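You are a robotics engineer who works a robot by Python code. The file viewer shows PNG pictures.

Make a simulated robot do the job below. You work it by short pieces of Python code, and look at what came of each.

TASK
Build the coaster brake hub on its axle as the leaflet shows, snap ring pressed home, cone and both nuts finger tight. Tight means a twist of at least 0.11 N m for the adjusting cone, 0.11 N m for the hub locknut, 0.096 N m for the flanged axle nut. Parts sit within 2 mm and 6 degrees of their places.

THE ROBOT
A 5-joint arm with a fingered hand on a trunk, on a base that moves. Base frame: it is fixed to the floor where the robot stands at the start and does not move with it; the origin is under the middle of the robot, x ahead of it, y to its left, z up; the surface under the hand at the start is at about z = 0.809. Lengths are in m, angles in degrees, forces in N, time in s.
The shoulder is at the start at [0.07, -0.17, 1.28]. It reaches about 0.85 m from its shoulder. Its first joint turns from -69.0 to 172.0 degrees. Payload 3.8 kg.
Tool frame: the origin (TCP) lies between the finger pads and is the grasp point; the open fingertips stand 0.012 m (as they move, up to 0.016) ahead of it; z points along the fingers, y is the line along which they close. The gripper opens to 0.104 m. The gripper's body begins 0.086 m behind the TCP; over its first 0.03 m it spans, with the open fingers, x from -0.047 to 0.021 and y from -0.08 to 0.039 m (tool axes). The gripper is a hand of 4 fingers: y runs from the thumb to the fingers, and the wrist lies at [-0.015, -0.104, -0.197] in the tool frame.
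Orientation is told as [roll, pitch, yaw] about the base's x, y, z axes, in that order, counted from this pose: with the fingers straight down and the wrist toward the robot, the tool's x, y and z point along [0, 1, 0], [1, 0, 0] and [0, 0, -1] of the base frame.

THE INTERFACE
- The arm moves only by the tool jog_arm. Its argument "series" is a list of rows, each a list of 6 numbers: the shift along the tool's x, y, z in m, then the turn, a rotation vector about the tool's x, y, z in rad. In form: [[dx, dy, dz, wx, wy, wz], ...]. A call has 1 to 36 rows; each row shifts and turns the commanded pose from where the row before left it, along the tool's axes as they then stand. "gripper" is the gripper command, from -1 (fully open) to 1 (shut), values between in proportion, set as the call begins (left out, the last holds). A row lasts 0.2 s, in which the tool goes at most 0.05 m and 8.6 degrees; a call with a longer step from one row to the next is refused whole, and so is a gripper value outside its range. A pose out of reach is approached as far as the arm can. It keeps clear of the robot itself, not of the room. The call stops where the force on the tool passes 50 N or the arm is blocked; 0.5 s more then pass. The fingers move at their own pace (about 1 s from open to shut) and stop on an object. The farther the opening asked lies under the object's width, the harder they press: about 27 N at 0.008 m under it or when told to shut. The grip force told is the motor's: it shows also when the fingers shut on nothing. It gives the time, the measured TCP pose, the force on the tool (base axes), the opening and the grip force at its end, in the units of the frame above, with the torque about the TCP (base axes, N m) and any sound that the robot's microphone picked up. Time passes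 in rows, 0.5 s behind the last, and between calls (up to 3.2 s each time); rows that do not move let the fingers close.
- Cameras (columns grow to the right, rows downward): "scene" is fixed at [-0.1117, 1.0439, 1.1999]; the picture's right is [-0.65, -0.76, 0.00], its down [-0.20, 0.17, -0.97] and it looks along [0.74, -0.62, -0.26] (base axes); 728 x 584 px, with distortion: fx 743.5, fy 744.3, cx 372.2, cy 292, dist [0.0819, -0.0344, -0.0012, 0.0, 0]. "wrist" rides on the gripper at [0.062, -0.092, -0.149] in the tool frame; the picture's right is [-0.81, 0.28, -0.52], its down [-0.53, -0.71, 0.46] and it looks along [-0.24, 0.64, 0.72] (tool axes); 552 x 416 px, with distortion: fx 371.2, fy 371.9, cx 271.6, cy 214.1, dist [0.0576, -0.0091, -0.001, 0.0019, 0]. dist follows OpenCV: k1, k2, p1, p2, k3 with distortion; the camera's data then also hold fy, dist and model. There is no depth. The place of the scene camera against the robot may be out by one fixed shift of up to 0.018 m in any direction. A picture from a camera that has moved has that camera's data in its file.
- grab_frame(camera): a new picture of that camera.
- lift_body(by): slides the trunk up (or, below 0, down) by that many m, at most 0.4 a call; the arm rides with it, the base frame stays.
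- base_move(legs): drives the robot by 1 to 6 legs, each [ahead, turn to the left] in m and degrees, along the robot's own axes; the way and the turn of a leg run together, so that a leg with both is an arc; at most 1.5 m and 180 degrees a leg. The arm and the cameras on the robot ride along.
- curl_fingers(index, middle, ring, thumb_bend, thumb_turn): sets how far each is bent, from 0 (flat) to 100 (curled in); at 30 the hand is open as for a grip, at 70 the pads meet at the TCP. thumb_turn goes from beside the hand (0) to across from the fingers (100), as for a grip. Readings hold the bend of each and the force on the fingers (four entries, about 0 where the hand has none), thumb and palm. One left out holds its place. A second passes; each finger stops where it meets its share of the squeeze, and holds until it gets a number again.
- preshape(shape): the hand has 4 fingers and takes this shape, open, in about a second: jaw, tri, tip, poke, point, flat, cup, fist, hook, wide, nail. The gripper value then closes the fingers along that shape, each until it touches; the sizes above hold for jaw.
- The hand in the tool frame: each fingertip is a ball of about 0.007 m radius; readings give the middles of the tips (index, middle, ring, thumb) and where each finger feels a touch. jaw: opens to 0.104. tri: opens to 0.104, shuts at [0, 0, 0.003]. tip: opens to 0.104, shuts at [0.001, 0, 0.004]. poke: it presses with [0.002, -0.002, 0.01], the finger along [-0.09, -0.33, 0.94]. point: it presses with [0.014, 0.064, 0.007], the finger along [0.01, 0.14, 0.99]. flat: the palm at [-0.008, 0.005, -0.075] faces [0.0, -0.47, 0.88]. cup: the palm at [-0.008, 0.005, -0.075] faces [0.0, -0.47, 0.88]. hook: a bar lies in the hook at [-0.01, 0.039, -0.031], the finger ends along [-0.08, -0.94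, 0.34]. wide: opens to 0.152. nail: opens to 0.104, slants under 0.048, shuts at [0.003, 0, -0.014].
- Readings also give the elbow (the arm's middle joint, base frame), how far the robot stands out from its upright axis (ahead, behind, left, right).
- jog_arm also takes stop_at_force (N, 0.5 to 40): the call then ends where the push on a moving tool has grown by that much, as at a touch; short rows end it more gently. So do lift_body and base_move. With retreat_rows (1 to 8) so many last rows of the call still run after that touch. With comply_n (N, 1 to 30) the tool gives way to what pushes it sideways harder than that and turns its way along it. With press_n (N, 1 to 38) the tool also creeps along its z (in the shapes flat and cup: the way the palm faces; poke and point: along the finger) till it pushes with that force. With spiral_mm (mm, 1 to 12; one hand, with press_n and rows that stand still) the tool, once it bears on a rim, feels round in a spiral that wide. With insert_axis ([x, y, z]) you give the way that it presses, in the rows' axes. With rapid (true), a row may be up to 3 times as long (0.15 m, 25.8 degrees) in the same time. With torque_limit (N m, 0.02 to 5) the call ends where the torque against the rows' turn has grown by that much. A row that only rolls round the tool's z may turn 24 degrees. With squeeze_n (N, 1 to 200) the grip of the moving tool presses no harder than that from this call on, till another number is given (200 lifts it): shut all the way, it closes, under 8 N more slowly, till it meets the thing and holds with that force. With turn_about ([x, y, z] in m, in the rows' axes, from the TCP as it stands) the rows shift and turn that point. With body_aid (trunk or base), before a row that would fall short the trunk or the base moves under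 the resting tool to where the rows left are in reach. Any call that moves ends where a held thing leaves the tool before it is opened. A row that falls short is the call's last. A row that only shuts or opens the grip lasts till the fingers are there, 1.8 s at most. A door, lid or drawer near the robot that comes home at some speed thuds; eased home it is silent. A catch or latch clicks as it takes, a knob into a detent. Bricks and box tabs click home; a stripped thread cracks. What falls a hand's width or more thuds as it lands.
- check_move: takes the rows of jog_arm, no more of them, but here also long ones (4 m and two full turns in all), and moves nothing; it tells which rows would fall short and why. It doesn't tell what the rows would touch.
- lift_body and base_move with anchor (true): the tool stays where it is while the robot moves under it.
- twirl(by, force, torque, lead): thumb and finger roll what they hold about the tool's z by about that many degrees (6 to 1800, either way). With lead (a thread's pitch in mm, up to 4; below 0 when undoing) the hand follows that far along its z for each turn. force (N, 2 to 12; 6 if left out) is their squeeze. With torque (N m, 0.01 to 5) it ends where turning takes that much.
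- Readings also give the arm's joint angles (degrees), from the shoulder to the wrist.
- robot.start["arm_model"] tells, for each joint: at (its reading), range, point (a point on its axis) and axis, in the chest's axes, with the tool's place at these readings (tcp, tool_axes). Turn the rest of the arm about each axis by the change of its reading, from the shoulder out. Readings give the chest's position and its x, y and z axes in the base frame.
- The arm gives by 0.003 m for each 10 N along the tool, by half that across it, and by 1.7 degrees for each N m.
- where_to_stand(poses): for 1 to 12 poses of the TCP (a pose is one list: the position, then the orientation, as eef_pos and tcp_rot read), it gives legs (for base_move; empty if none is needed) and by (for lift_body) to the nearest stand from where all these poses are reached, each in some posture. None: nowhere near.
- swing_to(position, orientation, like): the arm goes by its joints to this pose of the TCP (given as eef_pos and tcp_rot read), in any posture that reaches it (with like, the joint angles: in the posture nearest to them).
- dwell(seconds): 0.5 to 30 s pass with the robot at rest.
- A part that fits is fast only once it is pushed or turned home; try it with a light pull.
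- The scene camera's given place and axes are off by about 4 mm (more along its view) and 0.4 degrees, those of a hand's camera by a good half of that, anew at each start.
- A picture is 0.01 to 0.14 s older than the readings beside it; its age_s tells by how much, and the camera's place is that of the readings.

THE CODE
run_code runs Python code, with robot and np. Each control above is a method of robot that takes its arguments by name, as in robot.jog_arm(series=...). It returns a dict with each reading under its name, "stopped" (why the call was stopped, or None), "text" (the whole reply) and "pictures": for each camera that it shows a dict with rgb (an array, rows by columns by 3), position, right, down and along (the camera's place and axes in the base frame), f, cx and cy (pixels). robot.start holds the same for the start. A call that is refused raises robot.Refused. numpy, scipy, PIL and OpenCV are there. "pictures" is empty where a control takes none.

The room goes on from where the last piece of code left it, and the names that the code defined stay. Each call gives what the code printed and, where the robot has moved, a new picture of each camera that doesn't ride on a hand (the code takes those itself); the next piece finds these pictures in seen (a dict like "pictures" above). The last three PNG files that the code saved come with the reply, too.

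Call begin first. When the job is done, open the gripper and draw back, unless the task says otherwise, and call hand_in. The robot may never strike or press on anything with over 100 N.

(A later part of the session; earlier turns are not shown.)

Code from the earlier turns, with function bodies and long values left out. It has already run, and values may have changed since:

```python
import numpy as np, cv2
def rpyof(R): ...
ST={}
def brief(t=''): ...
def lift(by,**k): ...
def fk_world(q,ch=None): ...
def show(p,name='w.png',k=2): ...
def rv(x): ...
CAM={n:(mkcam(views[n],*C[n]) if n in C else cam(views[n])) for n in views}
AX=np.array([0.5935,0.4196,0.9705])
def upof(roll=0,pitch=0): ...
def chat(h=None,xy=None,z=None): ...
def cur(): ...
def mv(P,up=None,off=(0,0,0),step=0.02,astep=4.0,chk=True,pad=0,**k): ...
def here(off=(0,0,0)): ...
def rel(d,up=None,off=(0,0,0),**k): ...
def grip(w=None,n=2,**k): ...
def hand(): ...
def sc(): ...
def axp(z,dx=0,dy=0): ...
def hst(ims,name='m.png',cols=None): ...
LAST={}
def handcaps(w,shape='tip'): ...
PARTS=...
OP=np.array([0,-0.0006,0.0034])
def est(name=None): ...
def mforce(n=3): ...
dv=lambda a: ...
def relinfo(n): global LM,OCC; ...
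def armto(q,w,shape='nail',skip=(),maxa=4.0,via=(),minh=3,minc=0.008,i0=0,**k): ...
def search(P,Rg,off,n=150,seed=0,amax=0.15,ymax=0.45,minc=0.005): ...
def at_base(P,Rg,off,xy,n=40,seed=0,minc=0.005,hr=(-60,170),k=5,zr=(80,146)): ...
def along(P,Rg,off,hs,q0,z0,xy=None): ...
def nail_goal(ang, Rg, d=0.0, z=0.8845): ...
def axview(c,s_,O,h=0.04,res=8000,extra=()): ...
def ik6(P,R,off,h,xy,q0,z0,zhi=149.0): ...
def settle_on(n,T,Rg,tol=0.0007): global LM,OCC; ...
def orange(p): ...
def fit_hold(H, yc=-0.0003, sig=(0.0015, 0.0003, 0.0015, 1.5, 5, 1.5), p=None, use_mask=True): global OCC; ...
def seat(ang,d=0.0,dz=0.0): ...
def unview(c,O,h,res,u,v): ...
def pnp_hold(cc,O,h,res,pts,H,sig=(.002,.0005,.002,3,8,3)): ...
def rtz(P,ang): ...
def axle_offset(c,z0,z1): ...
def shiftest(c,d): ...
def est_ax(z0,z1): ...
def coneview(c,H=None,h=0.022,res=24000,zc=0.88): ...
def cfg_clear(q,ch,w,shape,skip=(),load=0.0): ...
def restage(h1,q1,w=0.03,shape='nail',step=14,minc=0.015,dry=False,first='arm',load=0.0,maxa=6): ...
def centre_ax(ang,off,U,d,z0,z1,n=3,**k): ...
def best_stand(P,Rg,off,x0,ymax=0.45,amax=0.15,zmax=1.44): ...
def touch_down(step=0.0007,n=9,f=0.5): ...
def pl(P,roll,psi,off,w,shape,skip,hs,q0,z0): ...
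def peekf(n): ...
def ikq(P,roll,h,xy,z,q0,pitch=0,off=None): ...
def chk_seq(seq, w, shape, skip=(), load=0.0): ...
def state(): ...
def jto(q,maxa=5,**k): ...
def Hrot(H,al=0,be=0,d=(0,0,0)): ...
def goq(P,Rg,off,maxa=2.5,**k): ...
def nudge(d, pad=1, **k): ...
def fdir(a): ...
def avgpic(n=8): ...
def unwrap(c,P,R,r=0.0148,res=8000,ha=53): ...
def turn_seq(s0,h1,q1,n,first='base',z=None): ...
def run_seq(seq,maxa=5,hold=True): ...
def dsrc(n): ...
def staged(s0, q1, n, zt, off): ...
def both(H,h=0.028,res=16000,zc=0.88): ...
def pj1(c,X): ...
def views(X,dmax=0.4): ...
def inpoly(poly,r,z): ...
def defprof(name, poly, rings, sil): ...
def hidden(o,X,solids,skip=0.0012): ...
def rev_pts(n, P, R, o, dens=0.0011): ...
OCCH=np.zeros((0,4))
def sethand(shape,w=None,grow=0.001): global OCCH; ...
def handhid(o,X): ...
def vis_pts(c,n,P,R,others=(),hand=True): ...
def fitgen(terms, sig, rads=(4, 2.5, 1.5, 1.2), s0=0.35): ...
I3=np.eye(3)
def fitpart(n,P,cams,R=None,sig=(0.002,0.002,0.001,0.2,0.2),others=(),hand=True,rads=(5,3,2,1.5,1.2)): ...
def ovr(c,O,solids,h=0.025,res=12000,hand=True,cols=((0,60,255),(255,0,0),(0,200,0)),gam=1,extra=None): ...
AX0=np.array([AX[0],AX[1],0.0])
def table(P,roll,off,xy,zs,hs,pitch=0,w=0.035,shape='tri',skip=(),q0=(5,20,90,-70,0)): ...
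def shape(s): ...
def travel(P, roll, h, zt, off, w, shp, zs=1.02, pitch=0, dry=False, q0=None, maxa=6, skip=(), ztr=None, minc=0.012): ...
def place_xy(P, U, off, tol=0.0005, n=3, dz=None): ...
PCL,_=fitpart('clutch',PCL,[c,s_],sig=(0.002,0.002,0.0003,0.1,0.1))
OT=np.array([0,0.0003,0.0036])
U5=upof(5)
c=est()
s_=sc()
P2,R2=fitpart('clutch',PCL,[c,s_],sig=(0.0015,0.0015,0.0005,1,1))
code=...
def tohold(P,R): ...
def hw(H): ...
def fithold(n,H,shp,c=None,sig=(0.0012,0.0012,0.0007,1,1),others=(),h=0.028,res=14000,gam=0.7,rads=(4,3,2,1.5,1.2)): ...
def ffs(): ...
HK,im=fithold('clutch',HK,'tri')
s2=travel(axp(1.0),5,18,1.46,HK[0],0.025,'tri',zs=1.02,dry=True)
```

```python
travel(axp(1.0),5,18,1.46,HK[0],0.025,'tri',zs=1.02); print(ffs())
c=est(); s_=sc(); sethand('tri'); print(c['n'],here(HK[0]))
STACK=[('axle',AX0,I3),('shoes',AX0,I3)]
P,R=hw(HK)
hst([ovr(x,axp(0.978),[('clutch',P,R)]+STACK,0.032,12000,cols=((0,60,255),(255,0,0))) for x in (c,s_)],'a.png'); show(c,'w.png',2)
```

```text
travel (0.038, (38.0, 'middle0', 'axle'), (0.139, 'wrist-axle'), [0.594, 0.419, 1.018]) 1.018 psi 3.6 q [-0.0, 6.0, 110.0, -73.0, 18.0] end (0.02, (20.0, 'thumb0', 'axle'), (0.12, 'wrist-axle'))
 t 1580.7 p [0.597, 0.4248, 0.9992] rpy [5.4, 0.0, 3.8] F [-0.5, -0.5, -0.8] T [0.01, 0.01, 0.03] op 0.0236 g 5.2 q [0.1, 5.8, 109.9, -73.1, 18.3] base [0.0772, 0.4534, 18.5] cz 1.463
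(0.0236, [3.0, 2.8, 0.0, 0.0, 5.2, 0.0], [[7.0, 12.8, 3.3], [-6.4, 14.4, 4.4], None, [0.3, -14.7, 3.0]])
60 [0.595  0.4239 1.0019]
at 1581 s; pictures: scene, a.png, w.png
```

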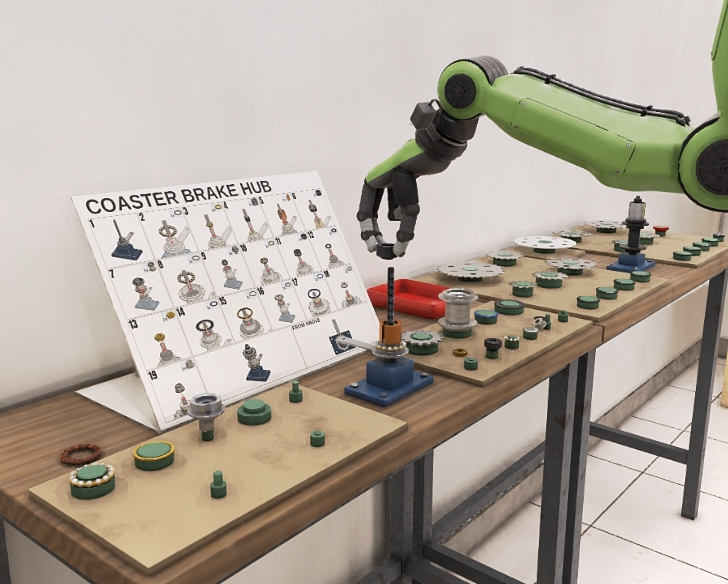

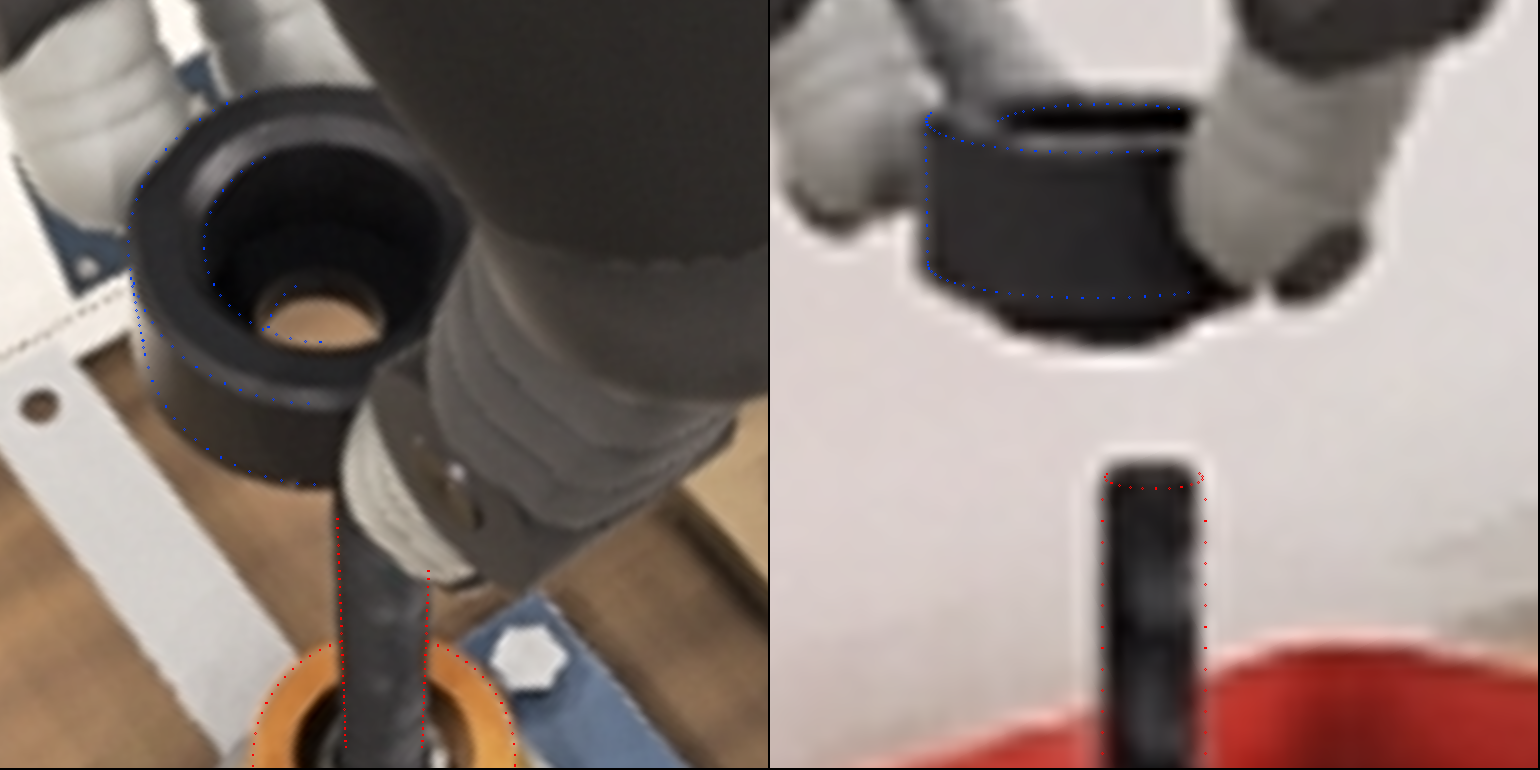

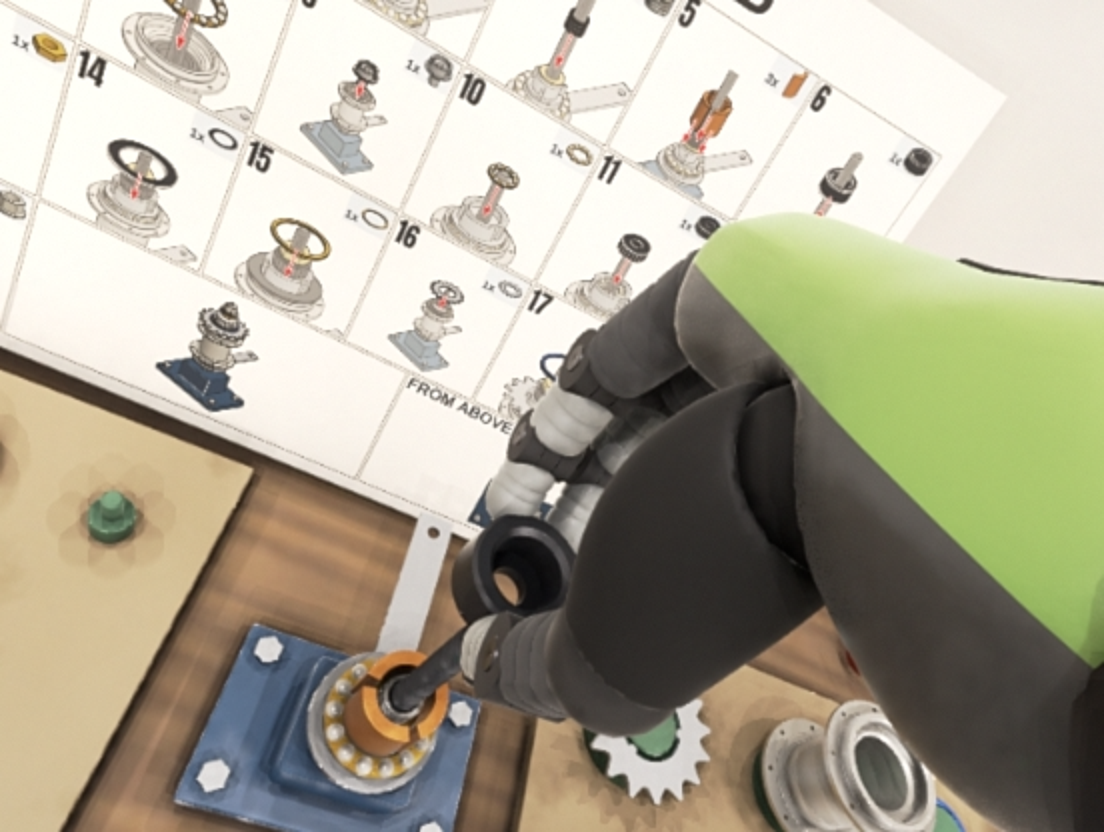

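```python
code=r'''
def sethand(shape,w=None,grow=0.0006):
    global OCCH
    t,R=cur(); w=ST['opening'] if w is None else w; S_=[]
    for n,a,b,r in handcaps(w,shape):
        if n=='thumb2': a=np.array(a)+[-0.004,0,0]; r=0.016
        for s in np.linspace(0,1,8): S_.append(np.r_[t+R@(np.array(a)+(np.array(b)-np.array(a))*s),r+grow])
    OCCH=np.array(S_)
def align(n,H,shp,zref=0.0,sh=(0.0004,0.0004,0.0004,0.7,0.7),O=None,h=0.03,res=13000,stack=None,gam=0.75,use_scene=True,name='a.png'):
    # offset of the held part's axis (at its own height zref) from the axle
    stack=STACK if stack is None else stack
    c=est(); s_=sc(); sethand(shp); P,R=hw(H); se=0.0003 if c['n']>=12 else 0.0008
    sig=np.r_[sh[:3],np.radians(sh[3:]),se,se,se]
    pw=lambda x:(n,P+x[:3],rv(np.r_[x[3:5],0])@R)
    ps=lambda x:(n,P+x[:3]+x[5:8]+SCB,rv(np.r_[x[3:5],0])@R)
    sw=lambda x:[(a,b-x[5:8],d) for a,b,d in stack]
    terms=[(c,pw,sw,True)]+[(c,(lambda x,i=i:sw(x)[i]),(lambda x,i=i:[pw(x)]+[s for j,s in enumerate(sw(x)) if j!=i]),True) for i in range(len(stack))]
    if use_scene: terms.append((s_,ps,lambda x:stack,True))
    x,C=fitgen(terms,sig,(3,2,1.5,1.2))
    _,Pp,Rp=pw(x); Q=Pp+x[5:8]+Rp[:,2]*zref; e=Q[:2]-AX[:2]
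    print('n',c['n'],'off',np.round(e*1e3,2),'z',round(Q[2],4),'dhold',np.round(x[:3]*1e3,1),'cam',np.round(x[5:8]*1e3,1),'axis',np.round(np.degrees(Rp[:2,2]),1))
    O=Q if O is None else O
    if name: hst([ovr(c,O,[pw(x)]+sw(x),h,res,cols=((0,90,255),(255,0,0)),gam=gam),ovr(s_,O,[ps(x)]+[(a,b+SCB,d) for a,b,d in stack],h,res,cols=((0,90,255),(255,0,0)),gam=gam)],name)
    LAST.update(c=c,s=s_,H=tohold(Pp,Rp),Q=Q)
    return e
'''
open('lib14.py','w').write(code); exec(code,globals())
SCB=dv(48)*0.00025
defprof('clutch',[(4.8,-18),(8.0,-18),(14.7,-13),(14.7,-1),(13.7,0),(10.2,0),(9.0,-1.5),(9.0,-14),(4.8,-14)],[(14.6,-0.9),(9.0,-1.5),(14.7,-13),(4.8,-14),(8,-18)],[(14.7,-1.5,14.7,-12.5)])
HK,im=fithold('clutch',HK,'tri',c,sig=(0.0006,0.0006,0.0004,1,1),others=STACK)
UK=HK[1][:,2]; OK_=HK[0]+HK[1]@np.array([0,0,-0.018])
mv(np.r_[AX[:2],here(OK_)[2]],UK,OK_,pad=1); est(); lift(0.9725-here(OK_)[2],stop_at_force=2)
e=align('clutch',HK,'tri',-0.018)
```

```text
clutch [0.5947 0.4243 1.0021] d [-0.3  0.4  0.2] sd [0.22 0.09 0.33] tilt [ 1.4 -0.6]
hold [ 0.9 -1.2 -2.5] axis(world) [ 0.1 -1.1]
n 56 off [-0.11 -0.06] z 0.9732 dhold [-0.2  0.1  0.3] cam [-0.2 -0.1  0.1] axis [ 0.  -0.7]
at 1583 s; pictures: scene, a.png
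```

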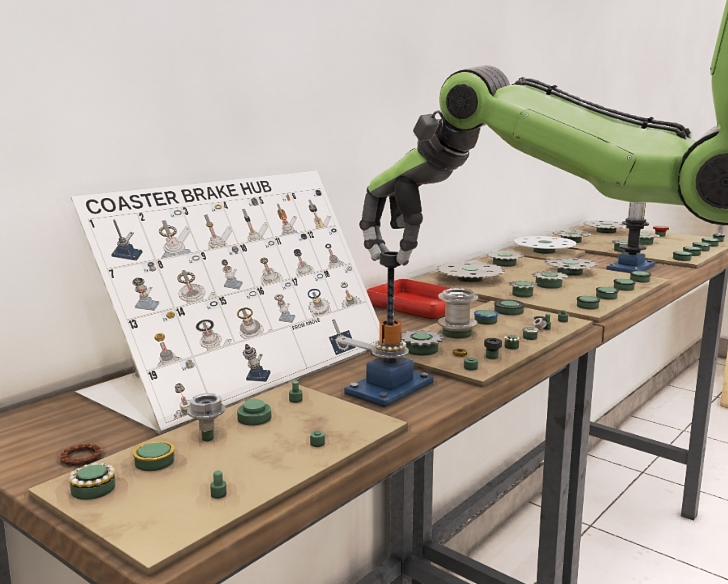

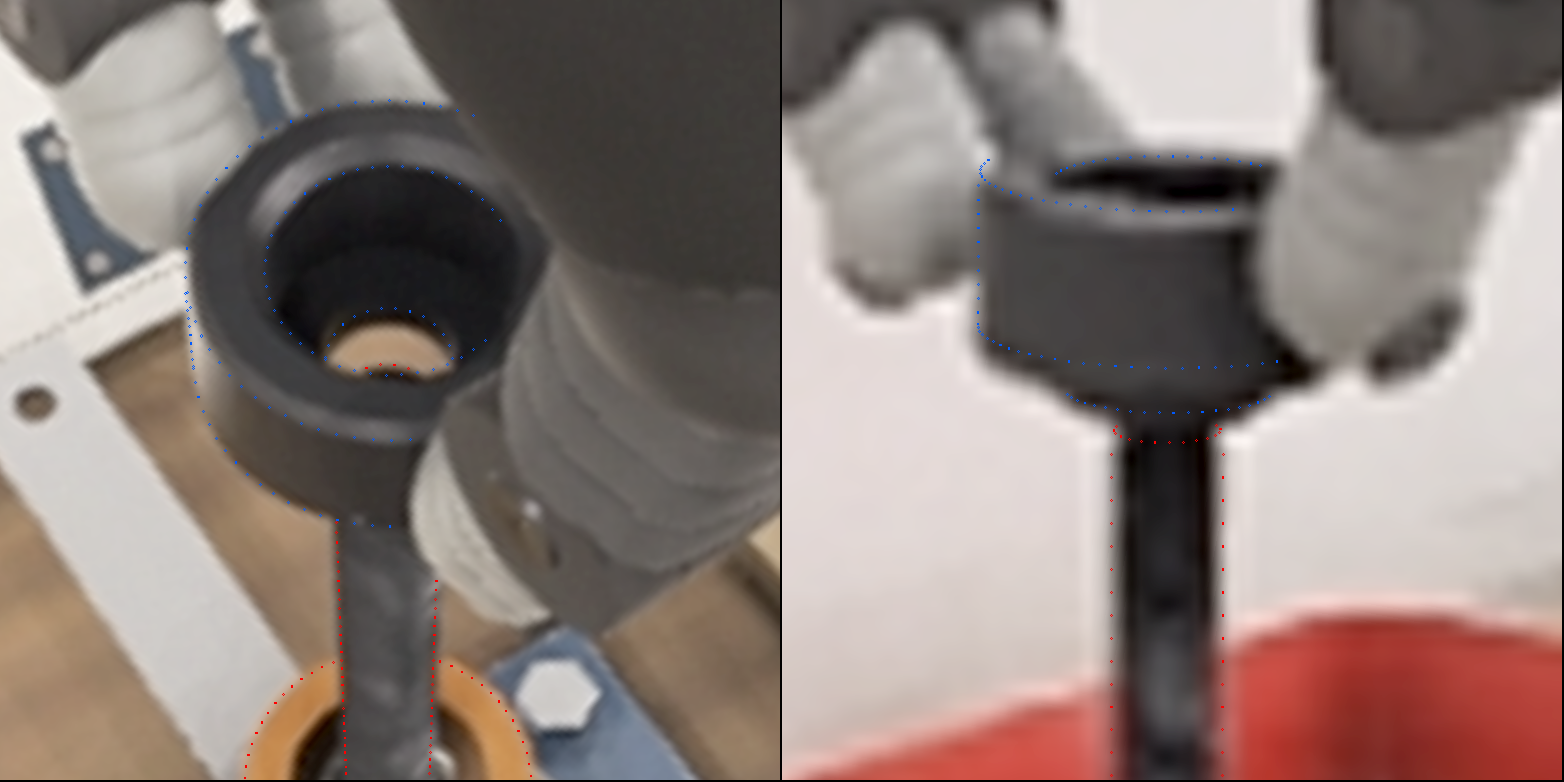

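```python
def down(steps,off,f=1.5,fmax=1.2):
    for d in steps:
        lift(-d,stop_at_force=f); st=ST['stopped']; F=mforce()
        print(np.round(here(off),4),F,ST['finger forces'],st or '')
        if st or F[2]>fmax or np.hypot(F[0],F[1])>2.5: return False
    return True
ok=down([0.002,0.002,0.003,0.008],OK_)
if ok: ok=down([0.02,0.02],OK_,2)
e=align('clutch',HK,'tri',-0.018)
```

```text
[0.5925 0.4212 0.971 ] [-0.06  0.21 -0.57] [3.0, 2.8, 0.0, 0.0, 5.2, 0.0] 
[0.5941 0.4201 0.9698] [-0.56  0.18 -0.63] [3.0, 2.6, 0.0, 0.0, 5.3, 0.0] 
[0.5925 0.4192 0.9654] [-0.15 -0.09 -0.69] [3.0, 2.6, 0.0, 0.1, 5.2, 0.0] 
[0.5939 0.4218 0.9577] [-0.49  0.06 -0.78] [2.8, 2.6, 0.0, 0.1, 5.2, 0.0] 
[0.5927 0.4212 0.9387] [-1.54 -0.54 -0.43] [2.6, 2.4, 0.0, 0.0, 6.0, 0.0] 
[0.592  0.4213 0.9175] [-1.38  0.63 -0.28] [3.0, 3.0, 0.0, 0.0, 6.2, 0.0] 
n 42 off [-1.11  0.49] z 0.9179 dhold [-0.1  0.3  0.4] cam [-0.3 -0.   0.3] axis [ 0.8 -0.4]
at 1594 s; pictures: scene, a.png
```

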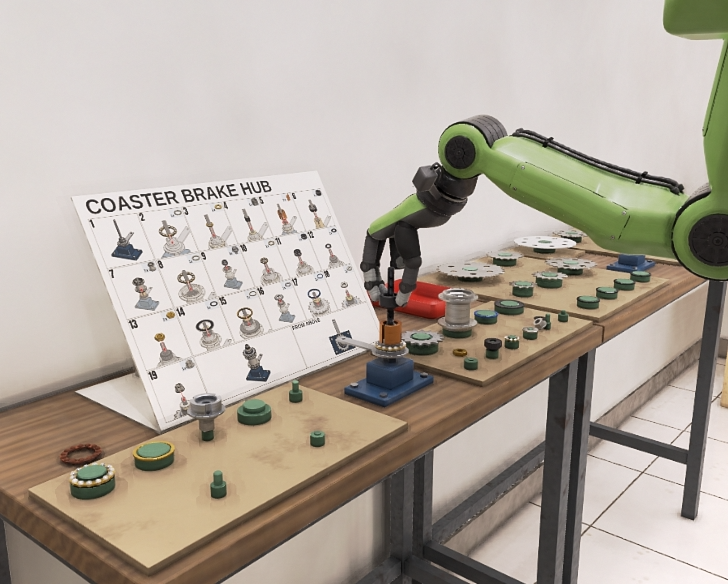

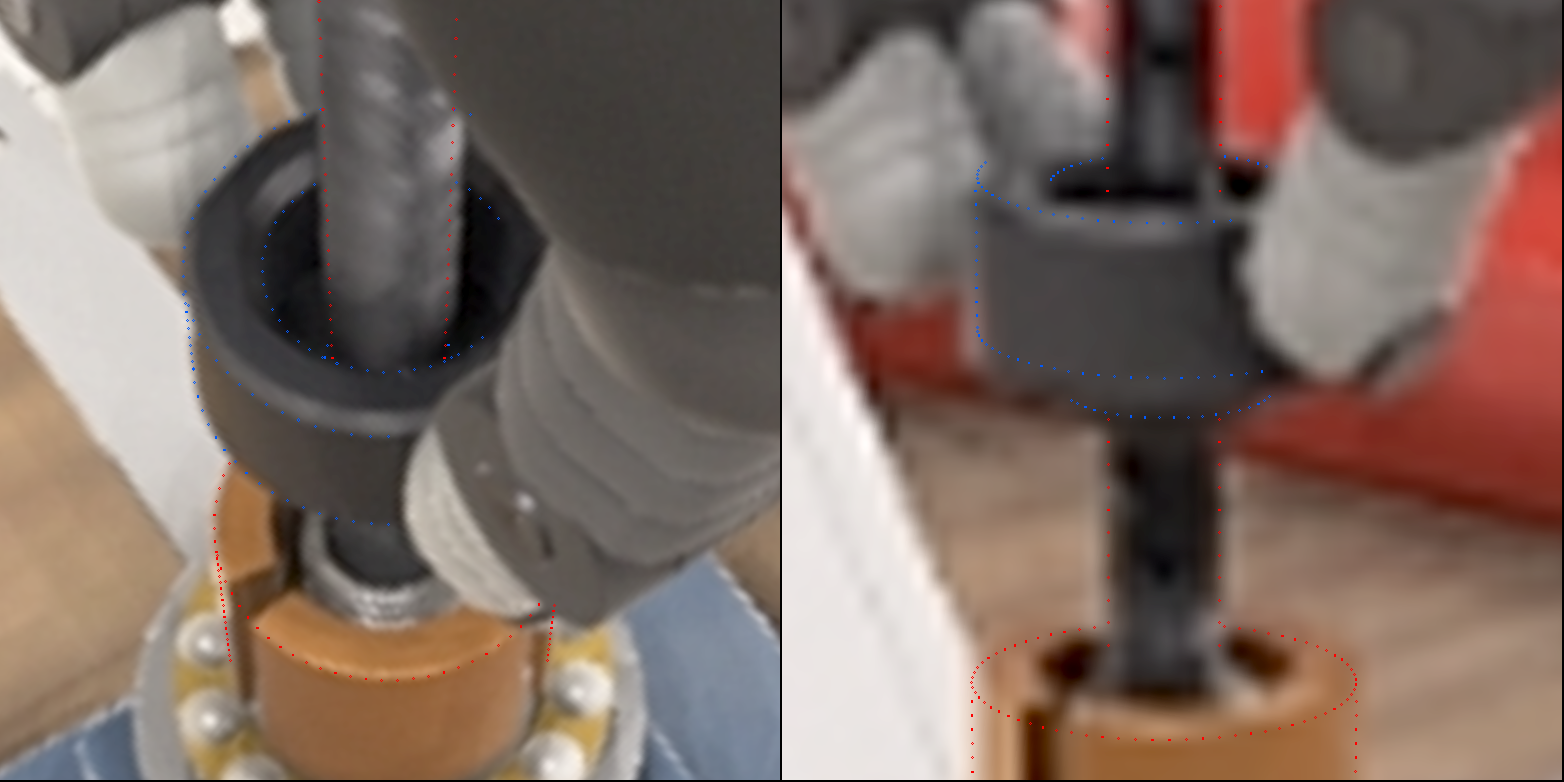

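```python
rel([-0.0005,0.0002,0],None,OK_,pad=1); print(mforce())
ok=down([0.012,0.008],OK_,2)
c=est(); print(here(OK_))
if ok: ok=down([0.002,0.001,0.001,0.0007,0.0007,0.0007,0.0007],OK_,1.5,0.5)
e=align('clutch',HK,'tri',-0.018)
```

```text
[-0.61  0.21 -0.41]
[0.5929 0.421  0.9064] [-0.4   0.35 -0.1 ] [3.4, 3.2, 0.0, 0.0, 6.0, 0.1] 
[0.5937 0.42   0.8984] [-0.95  0.43 -0.1 ] [3.8, 3.0, 0.0, 0.1, 6.0, 0.1] 
[0.5929 0.4199 0.8981]
[0.5945 0.4196 0.896 ] [-0.08  0.05 -0.34] [4.0, 2.6, 0.0, 0.1, 5.7, 0.0] 
[0.5926 0.4199 0.8957] [-0.16  0.3  -0.39] [3.9, 2.6, 0.0, 0.1, 5.6, 0.0] 
[0.5933 0.4199 0.8938] [-0.11  0.26  0.4 ] [4.0, 2.4, 0.0, 0.0, 5.8, 0.1] 
[0.5938 0.4203 0.8938] [-0.19  0.05  1.54] [4.2, 2.5, 0.0, 0.0, 6.0, 0.0] 
n 28 off [-0.83  0.04] z 0.8932 dhold [ 0.1  0.  -0.3] cam [-0.6 -0.  -0.5] axis [0.1 0.1]
at 1604 s; pictures: scene, a.png
```

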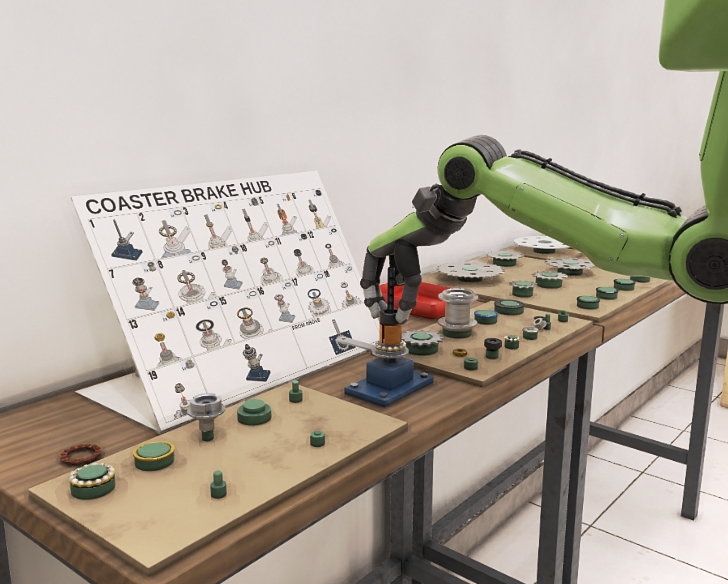

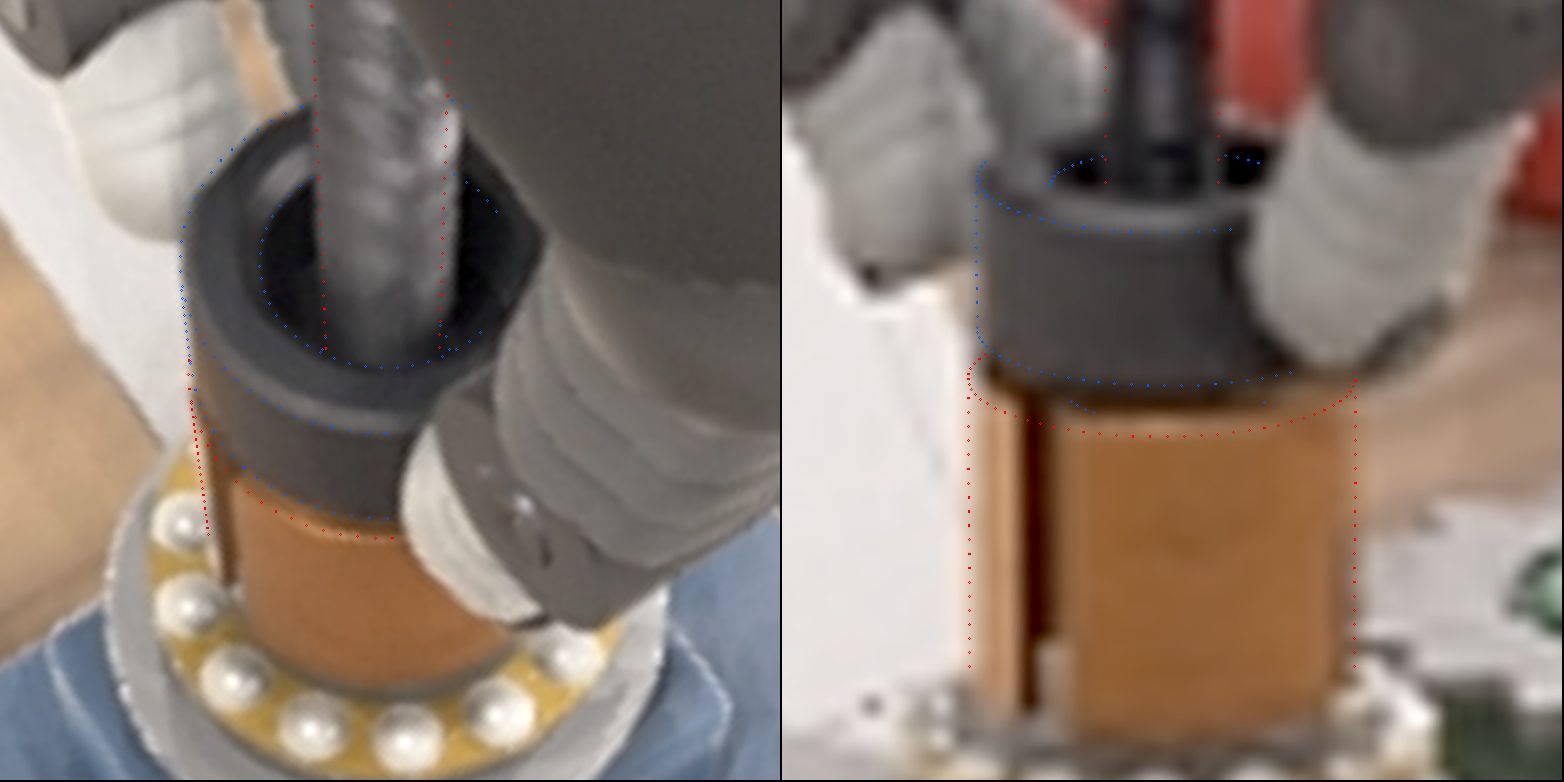

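```python
grip(None,n=2,squeeze_n=2); grip(ST['opening']+0.005,n=2); grip(0.042,n=2); print(ffs(),mforce())
lift(0.02,stop_at_force=2); lift(0.085,stop_at_force=3); brief()
defprof('axle',[(0,880),(4.45,880),(4.45,969.7),(3.7,970.5),(0,970.5)],[(4.2,970.0)],[(4.45,896,4.45,969)])
c=est(); s_=sc(); sethand('tri'); CAM['r1']=c
Pk,Rk=fitpart('clutch',axp(0.9108),[c,s_],sig=(0.001,0.001,0.001,2,2),others=STACK)
hst([ovr(x,axp(0.895),[('clutch',Pk,Rk)]+STACK,0.032,12000,cols=((0,60,255),(255,0,0))) for x in (c,s_)],'a.png'); show(c,'w.png',2)
```

```text
(0.0382, [0.1, 0.0, 0.0, 0.1, 0.0, 0.1], []) [ 0.    0.08 -0.14]
 t 1615.1 p [0.5953, 0.4195, 1.0142] rpy [4.2, 0.0, 4.8] F [-0.5, 0.0, 0.5] T [0.02, -0.04, -0.01] op 0.0382 g 0.1 q [0.0, 6.2, 111.0, -74.3, 17.3] base [0.0772, 0.4534, 18.5] cz 1.4726
clutch [0.5934 0.4193 0.9088] d [-0.1 -0.3 -2. ] sd [0.14 0.11 0.2 ] tilt [-0.6 -1.3]
at 1615 s; pictures: scene, a.png, w.png
```

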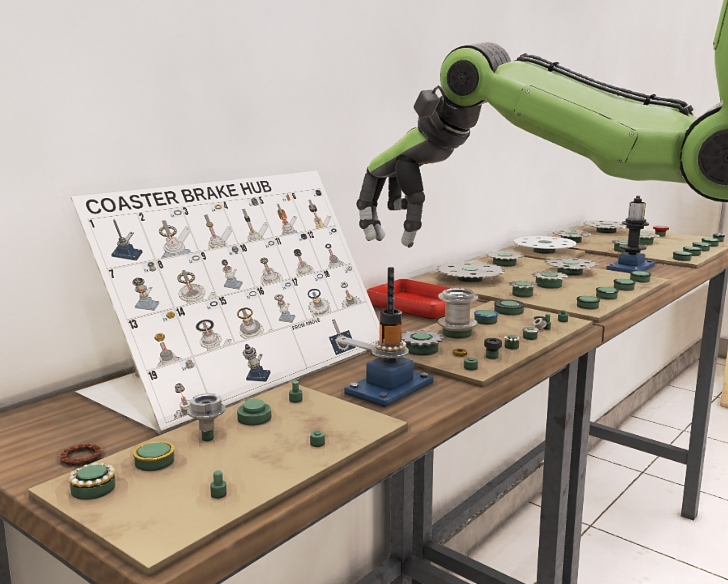

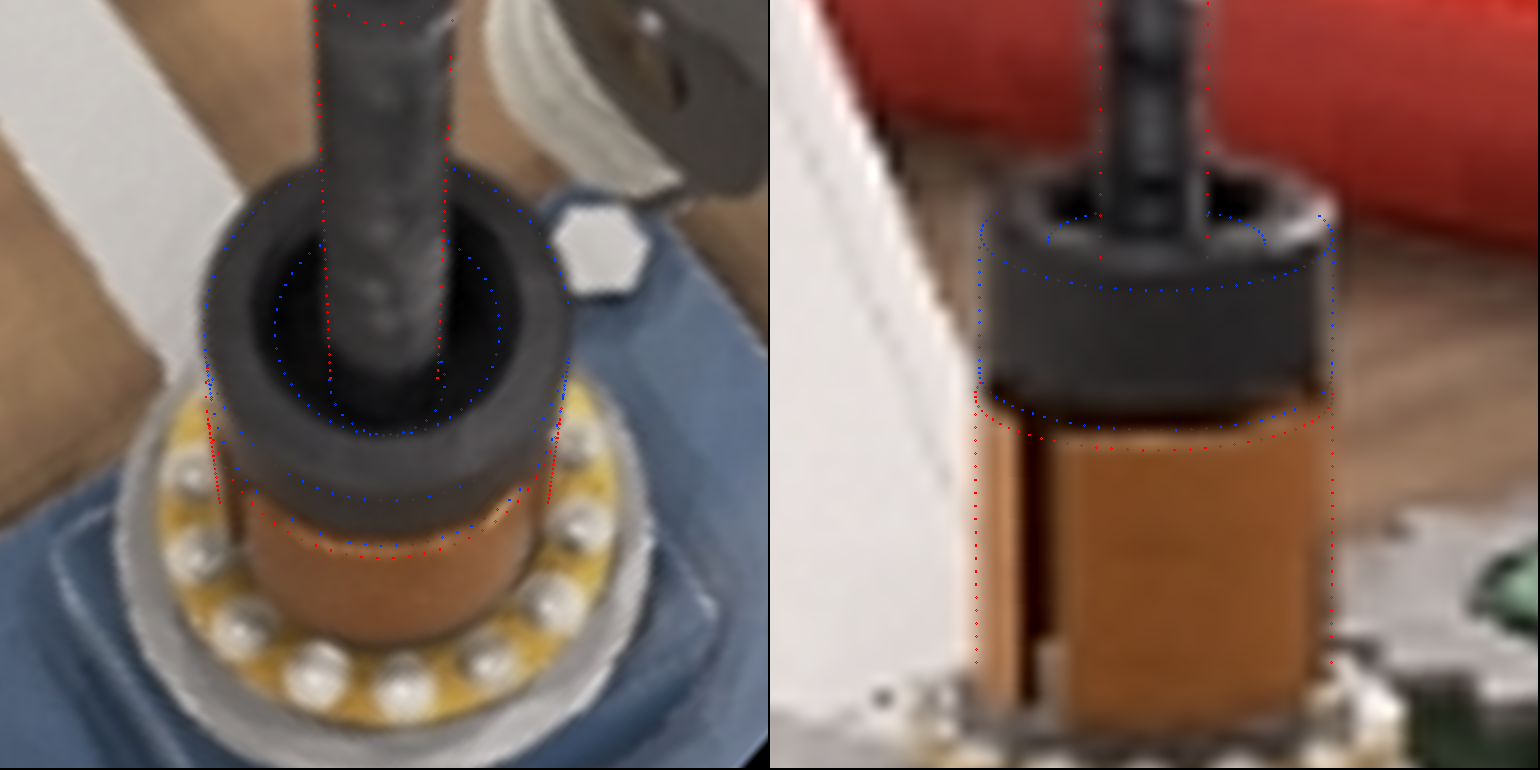

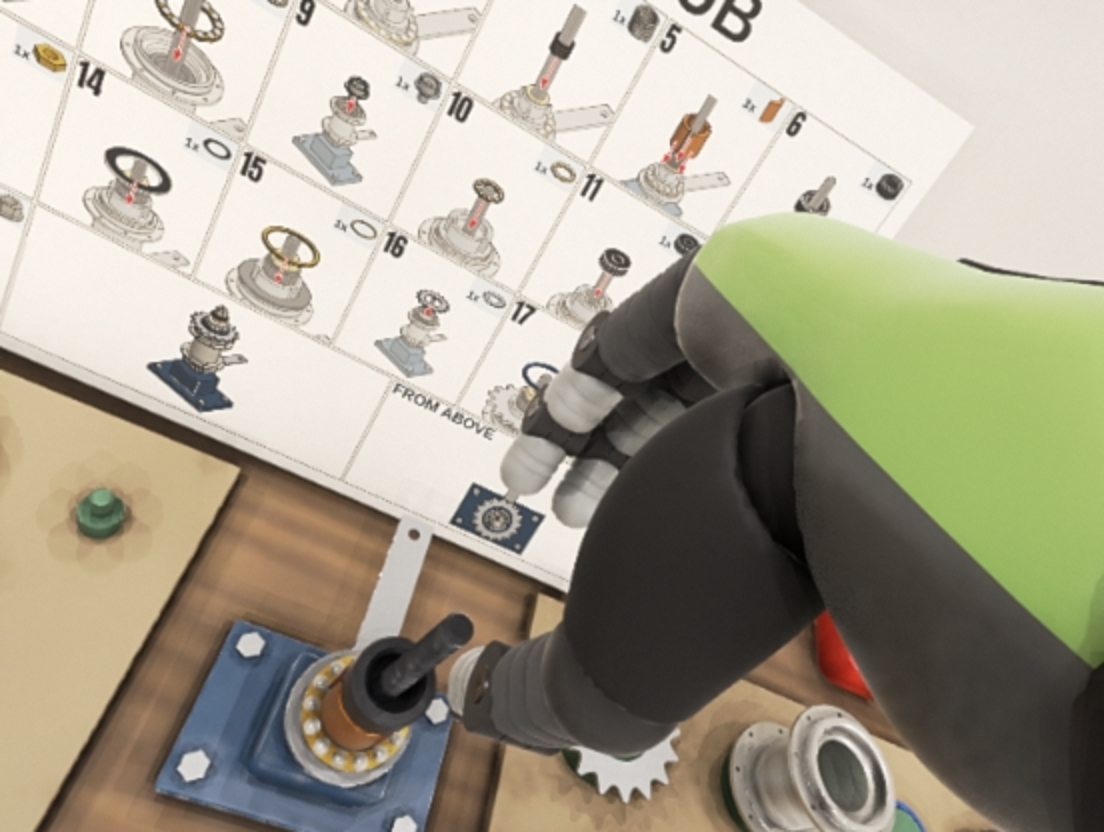

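```python
PARTS['shoes']=(AX[0],AX[1],0.015,0.911)
print(ST['stands out'])
grip(0.075,n=2,squeeze_n=5)
travel([0.70,0.24,0.97],5,6,1.44,OT,0.075,'tri',zs=1.01); c1=est('r2'); print(c1['n'])
travel([0.70,0.14,0.95],5,-3,1.40,OT,0.075,'tri',zs=0.95); c2=est('r3'); print(c2['n'])
show(c1,'w.png',2); show(c2,'b.png',2)
```

```text
[0.544, 0.272, 0.309, 0.309]
travel (0.0531, (53.1, 'thumb0', 'axle'), (0.142, 'wrist-axle'), [0.594, 0.42, 1.02]) 1.011 psi -20.7 q [20.0, 12.0, 82.0, -67.0, 28.0] end (0.0725, (72.5, 'index0', 'leaflet'), (0.164, 'cam-axle'))
 t 1621.2 p [0.6983, 0.2441, 0.9762] rpy [5.0, 0.2, -20.4] F [-0.7, -0.3, -0.2] T [0.0, 0.01, 0.0] op 0.0775 g 0.1 q [19.4, 12.4, 82.8, -67.0, 27.9] base [0.0741, 0.4561, 6.1] cz 1.4408
8
travel (0.0741, (74.1, 'index0', 'leaflet'), (0.163, 'cam-axle'), [0.698, 0.244, 0.975]) 0.975 psi -29.2 q [28.0, 12.0, 74.0, -66.0, 26.0] end (0.069, (69.0, 'thumb0', 'shell'), (0.158, 'wrist-shell'))
 t 1625.4 p [0.6969, 0.1365, 0.9537] rpy [4.9, -0.1, -29.5] F [0.1, -0.6, -0.1] T [-0.03, -0.02, 0.05] op 0.0775 g 0.0 q [27.5, 12.0, 74.1, -66.1, 25.8] base [0.0759, 0.4515, -3.1] cz 1.3998
0
at 1625 s; pictures: scene, w.png, b.png
```

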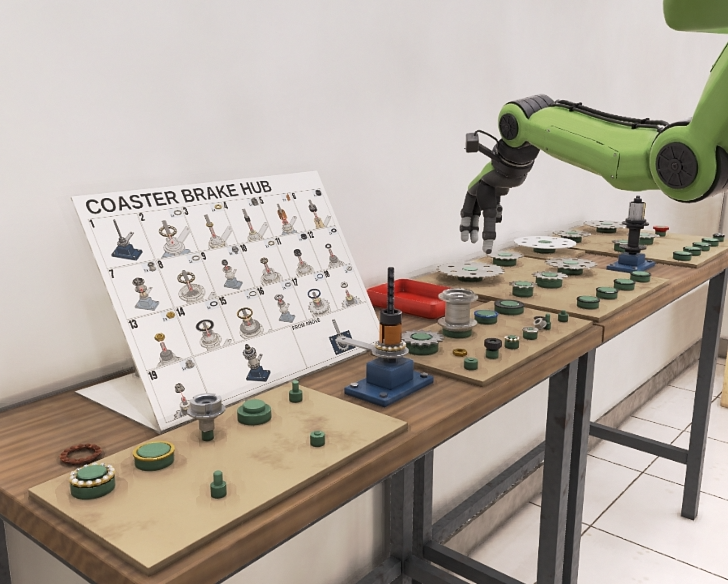

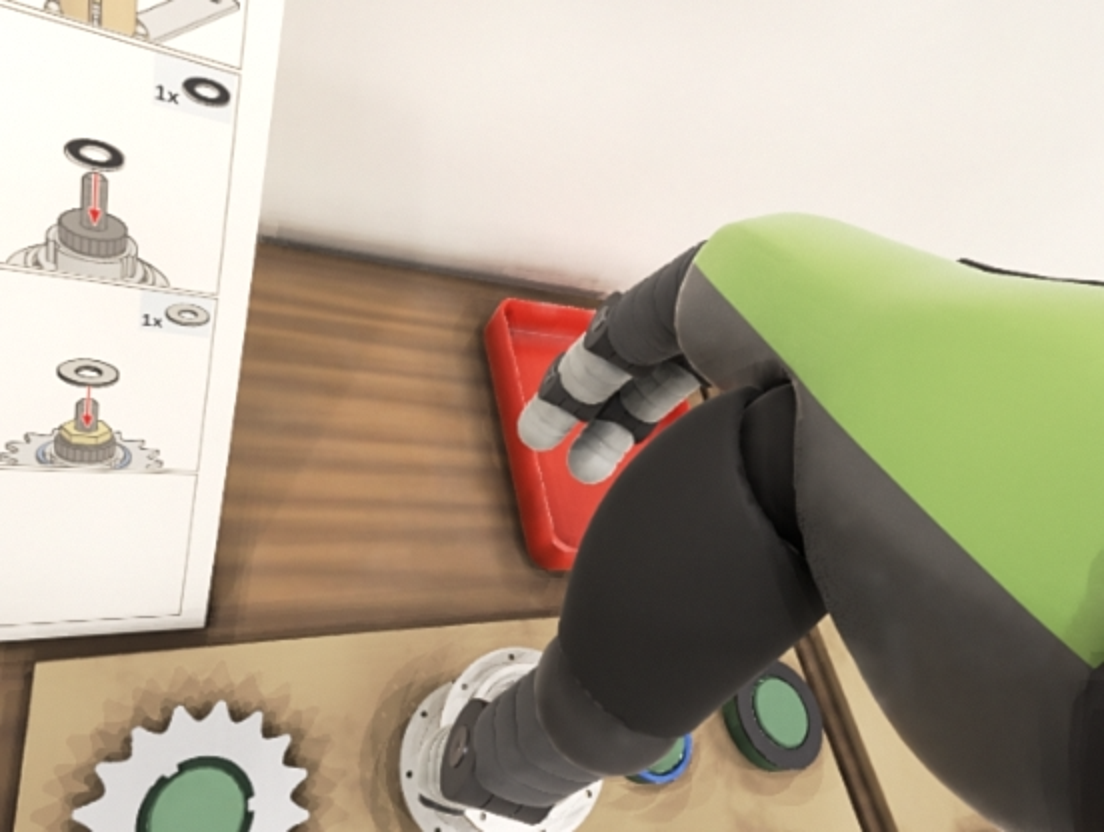

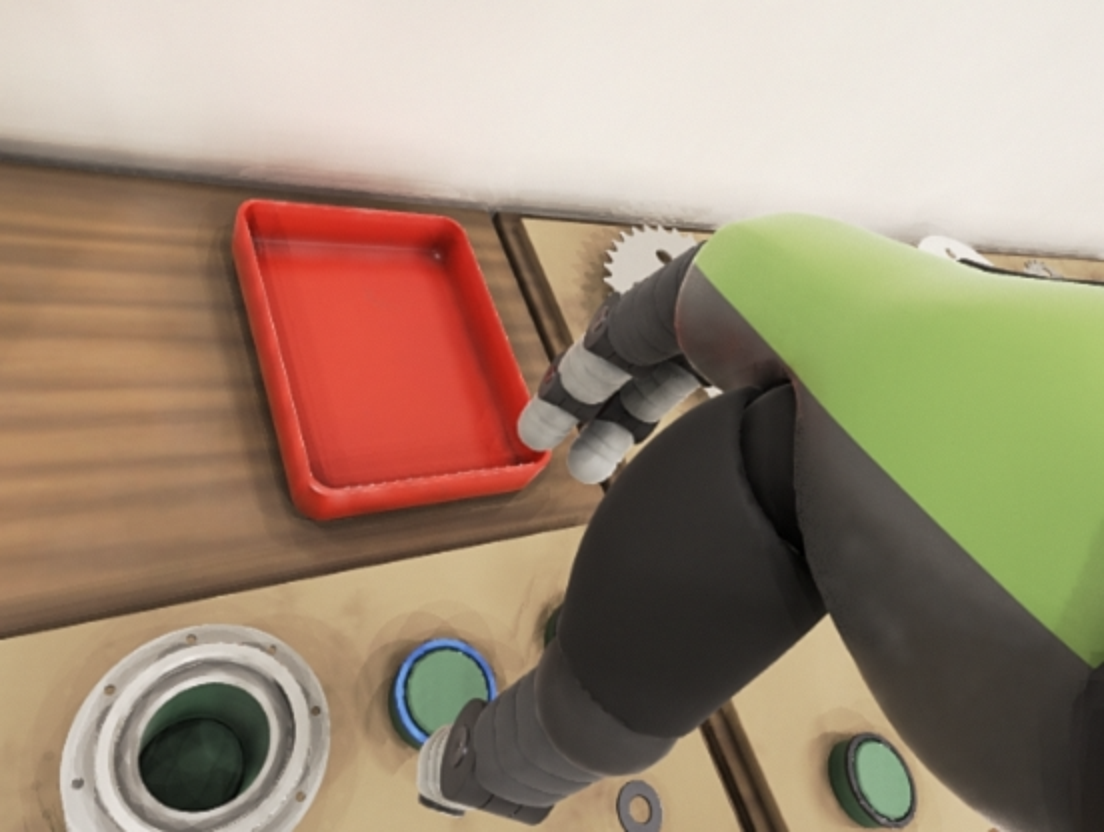

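```python
mv([0.63,0.14,0.945],U5,OT); lift(-0.03); c1=est('r4')
mv([0.53,0.19,0.90],U5,OT); lift(-0.02); c2=est('r5')
mv([0.57,0.07,0.88],U5,OT); c3=est('r6'); brief()
print(c1['n'],c2['n'],c3['n'])
show(c1,'w.png',2); show(c2,'b.png',2); show(c3,'c.png',2)
```

```text
t 1632.2 p [0.5688, 0.0695, 0.8854] rpy [4.7, 0.2, -47.0] F [0.5, 0.0, 0.0] T [0.0, 0.03, 0.0] op 0.0776 g 0.1 q [6.7, 23.4, 96.1, -73.8, 48.8] base [0.0759, 0.4515, -3.1] cz 1.3522
0 0 0
at 1632 s; pictures: scene, w.png, b.png, c.png
```

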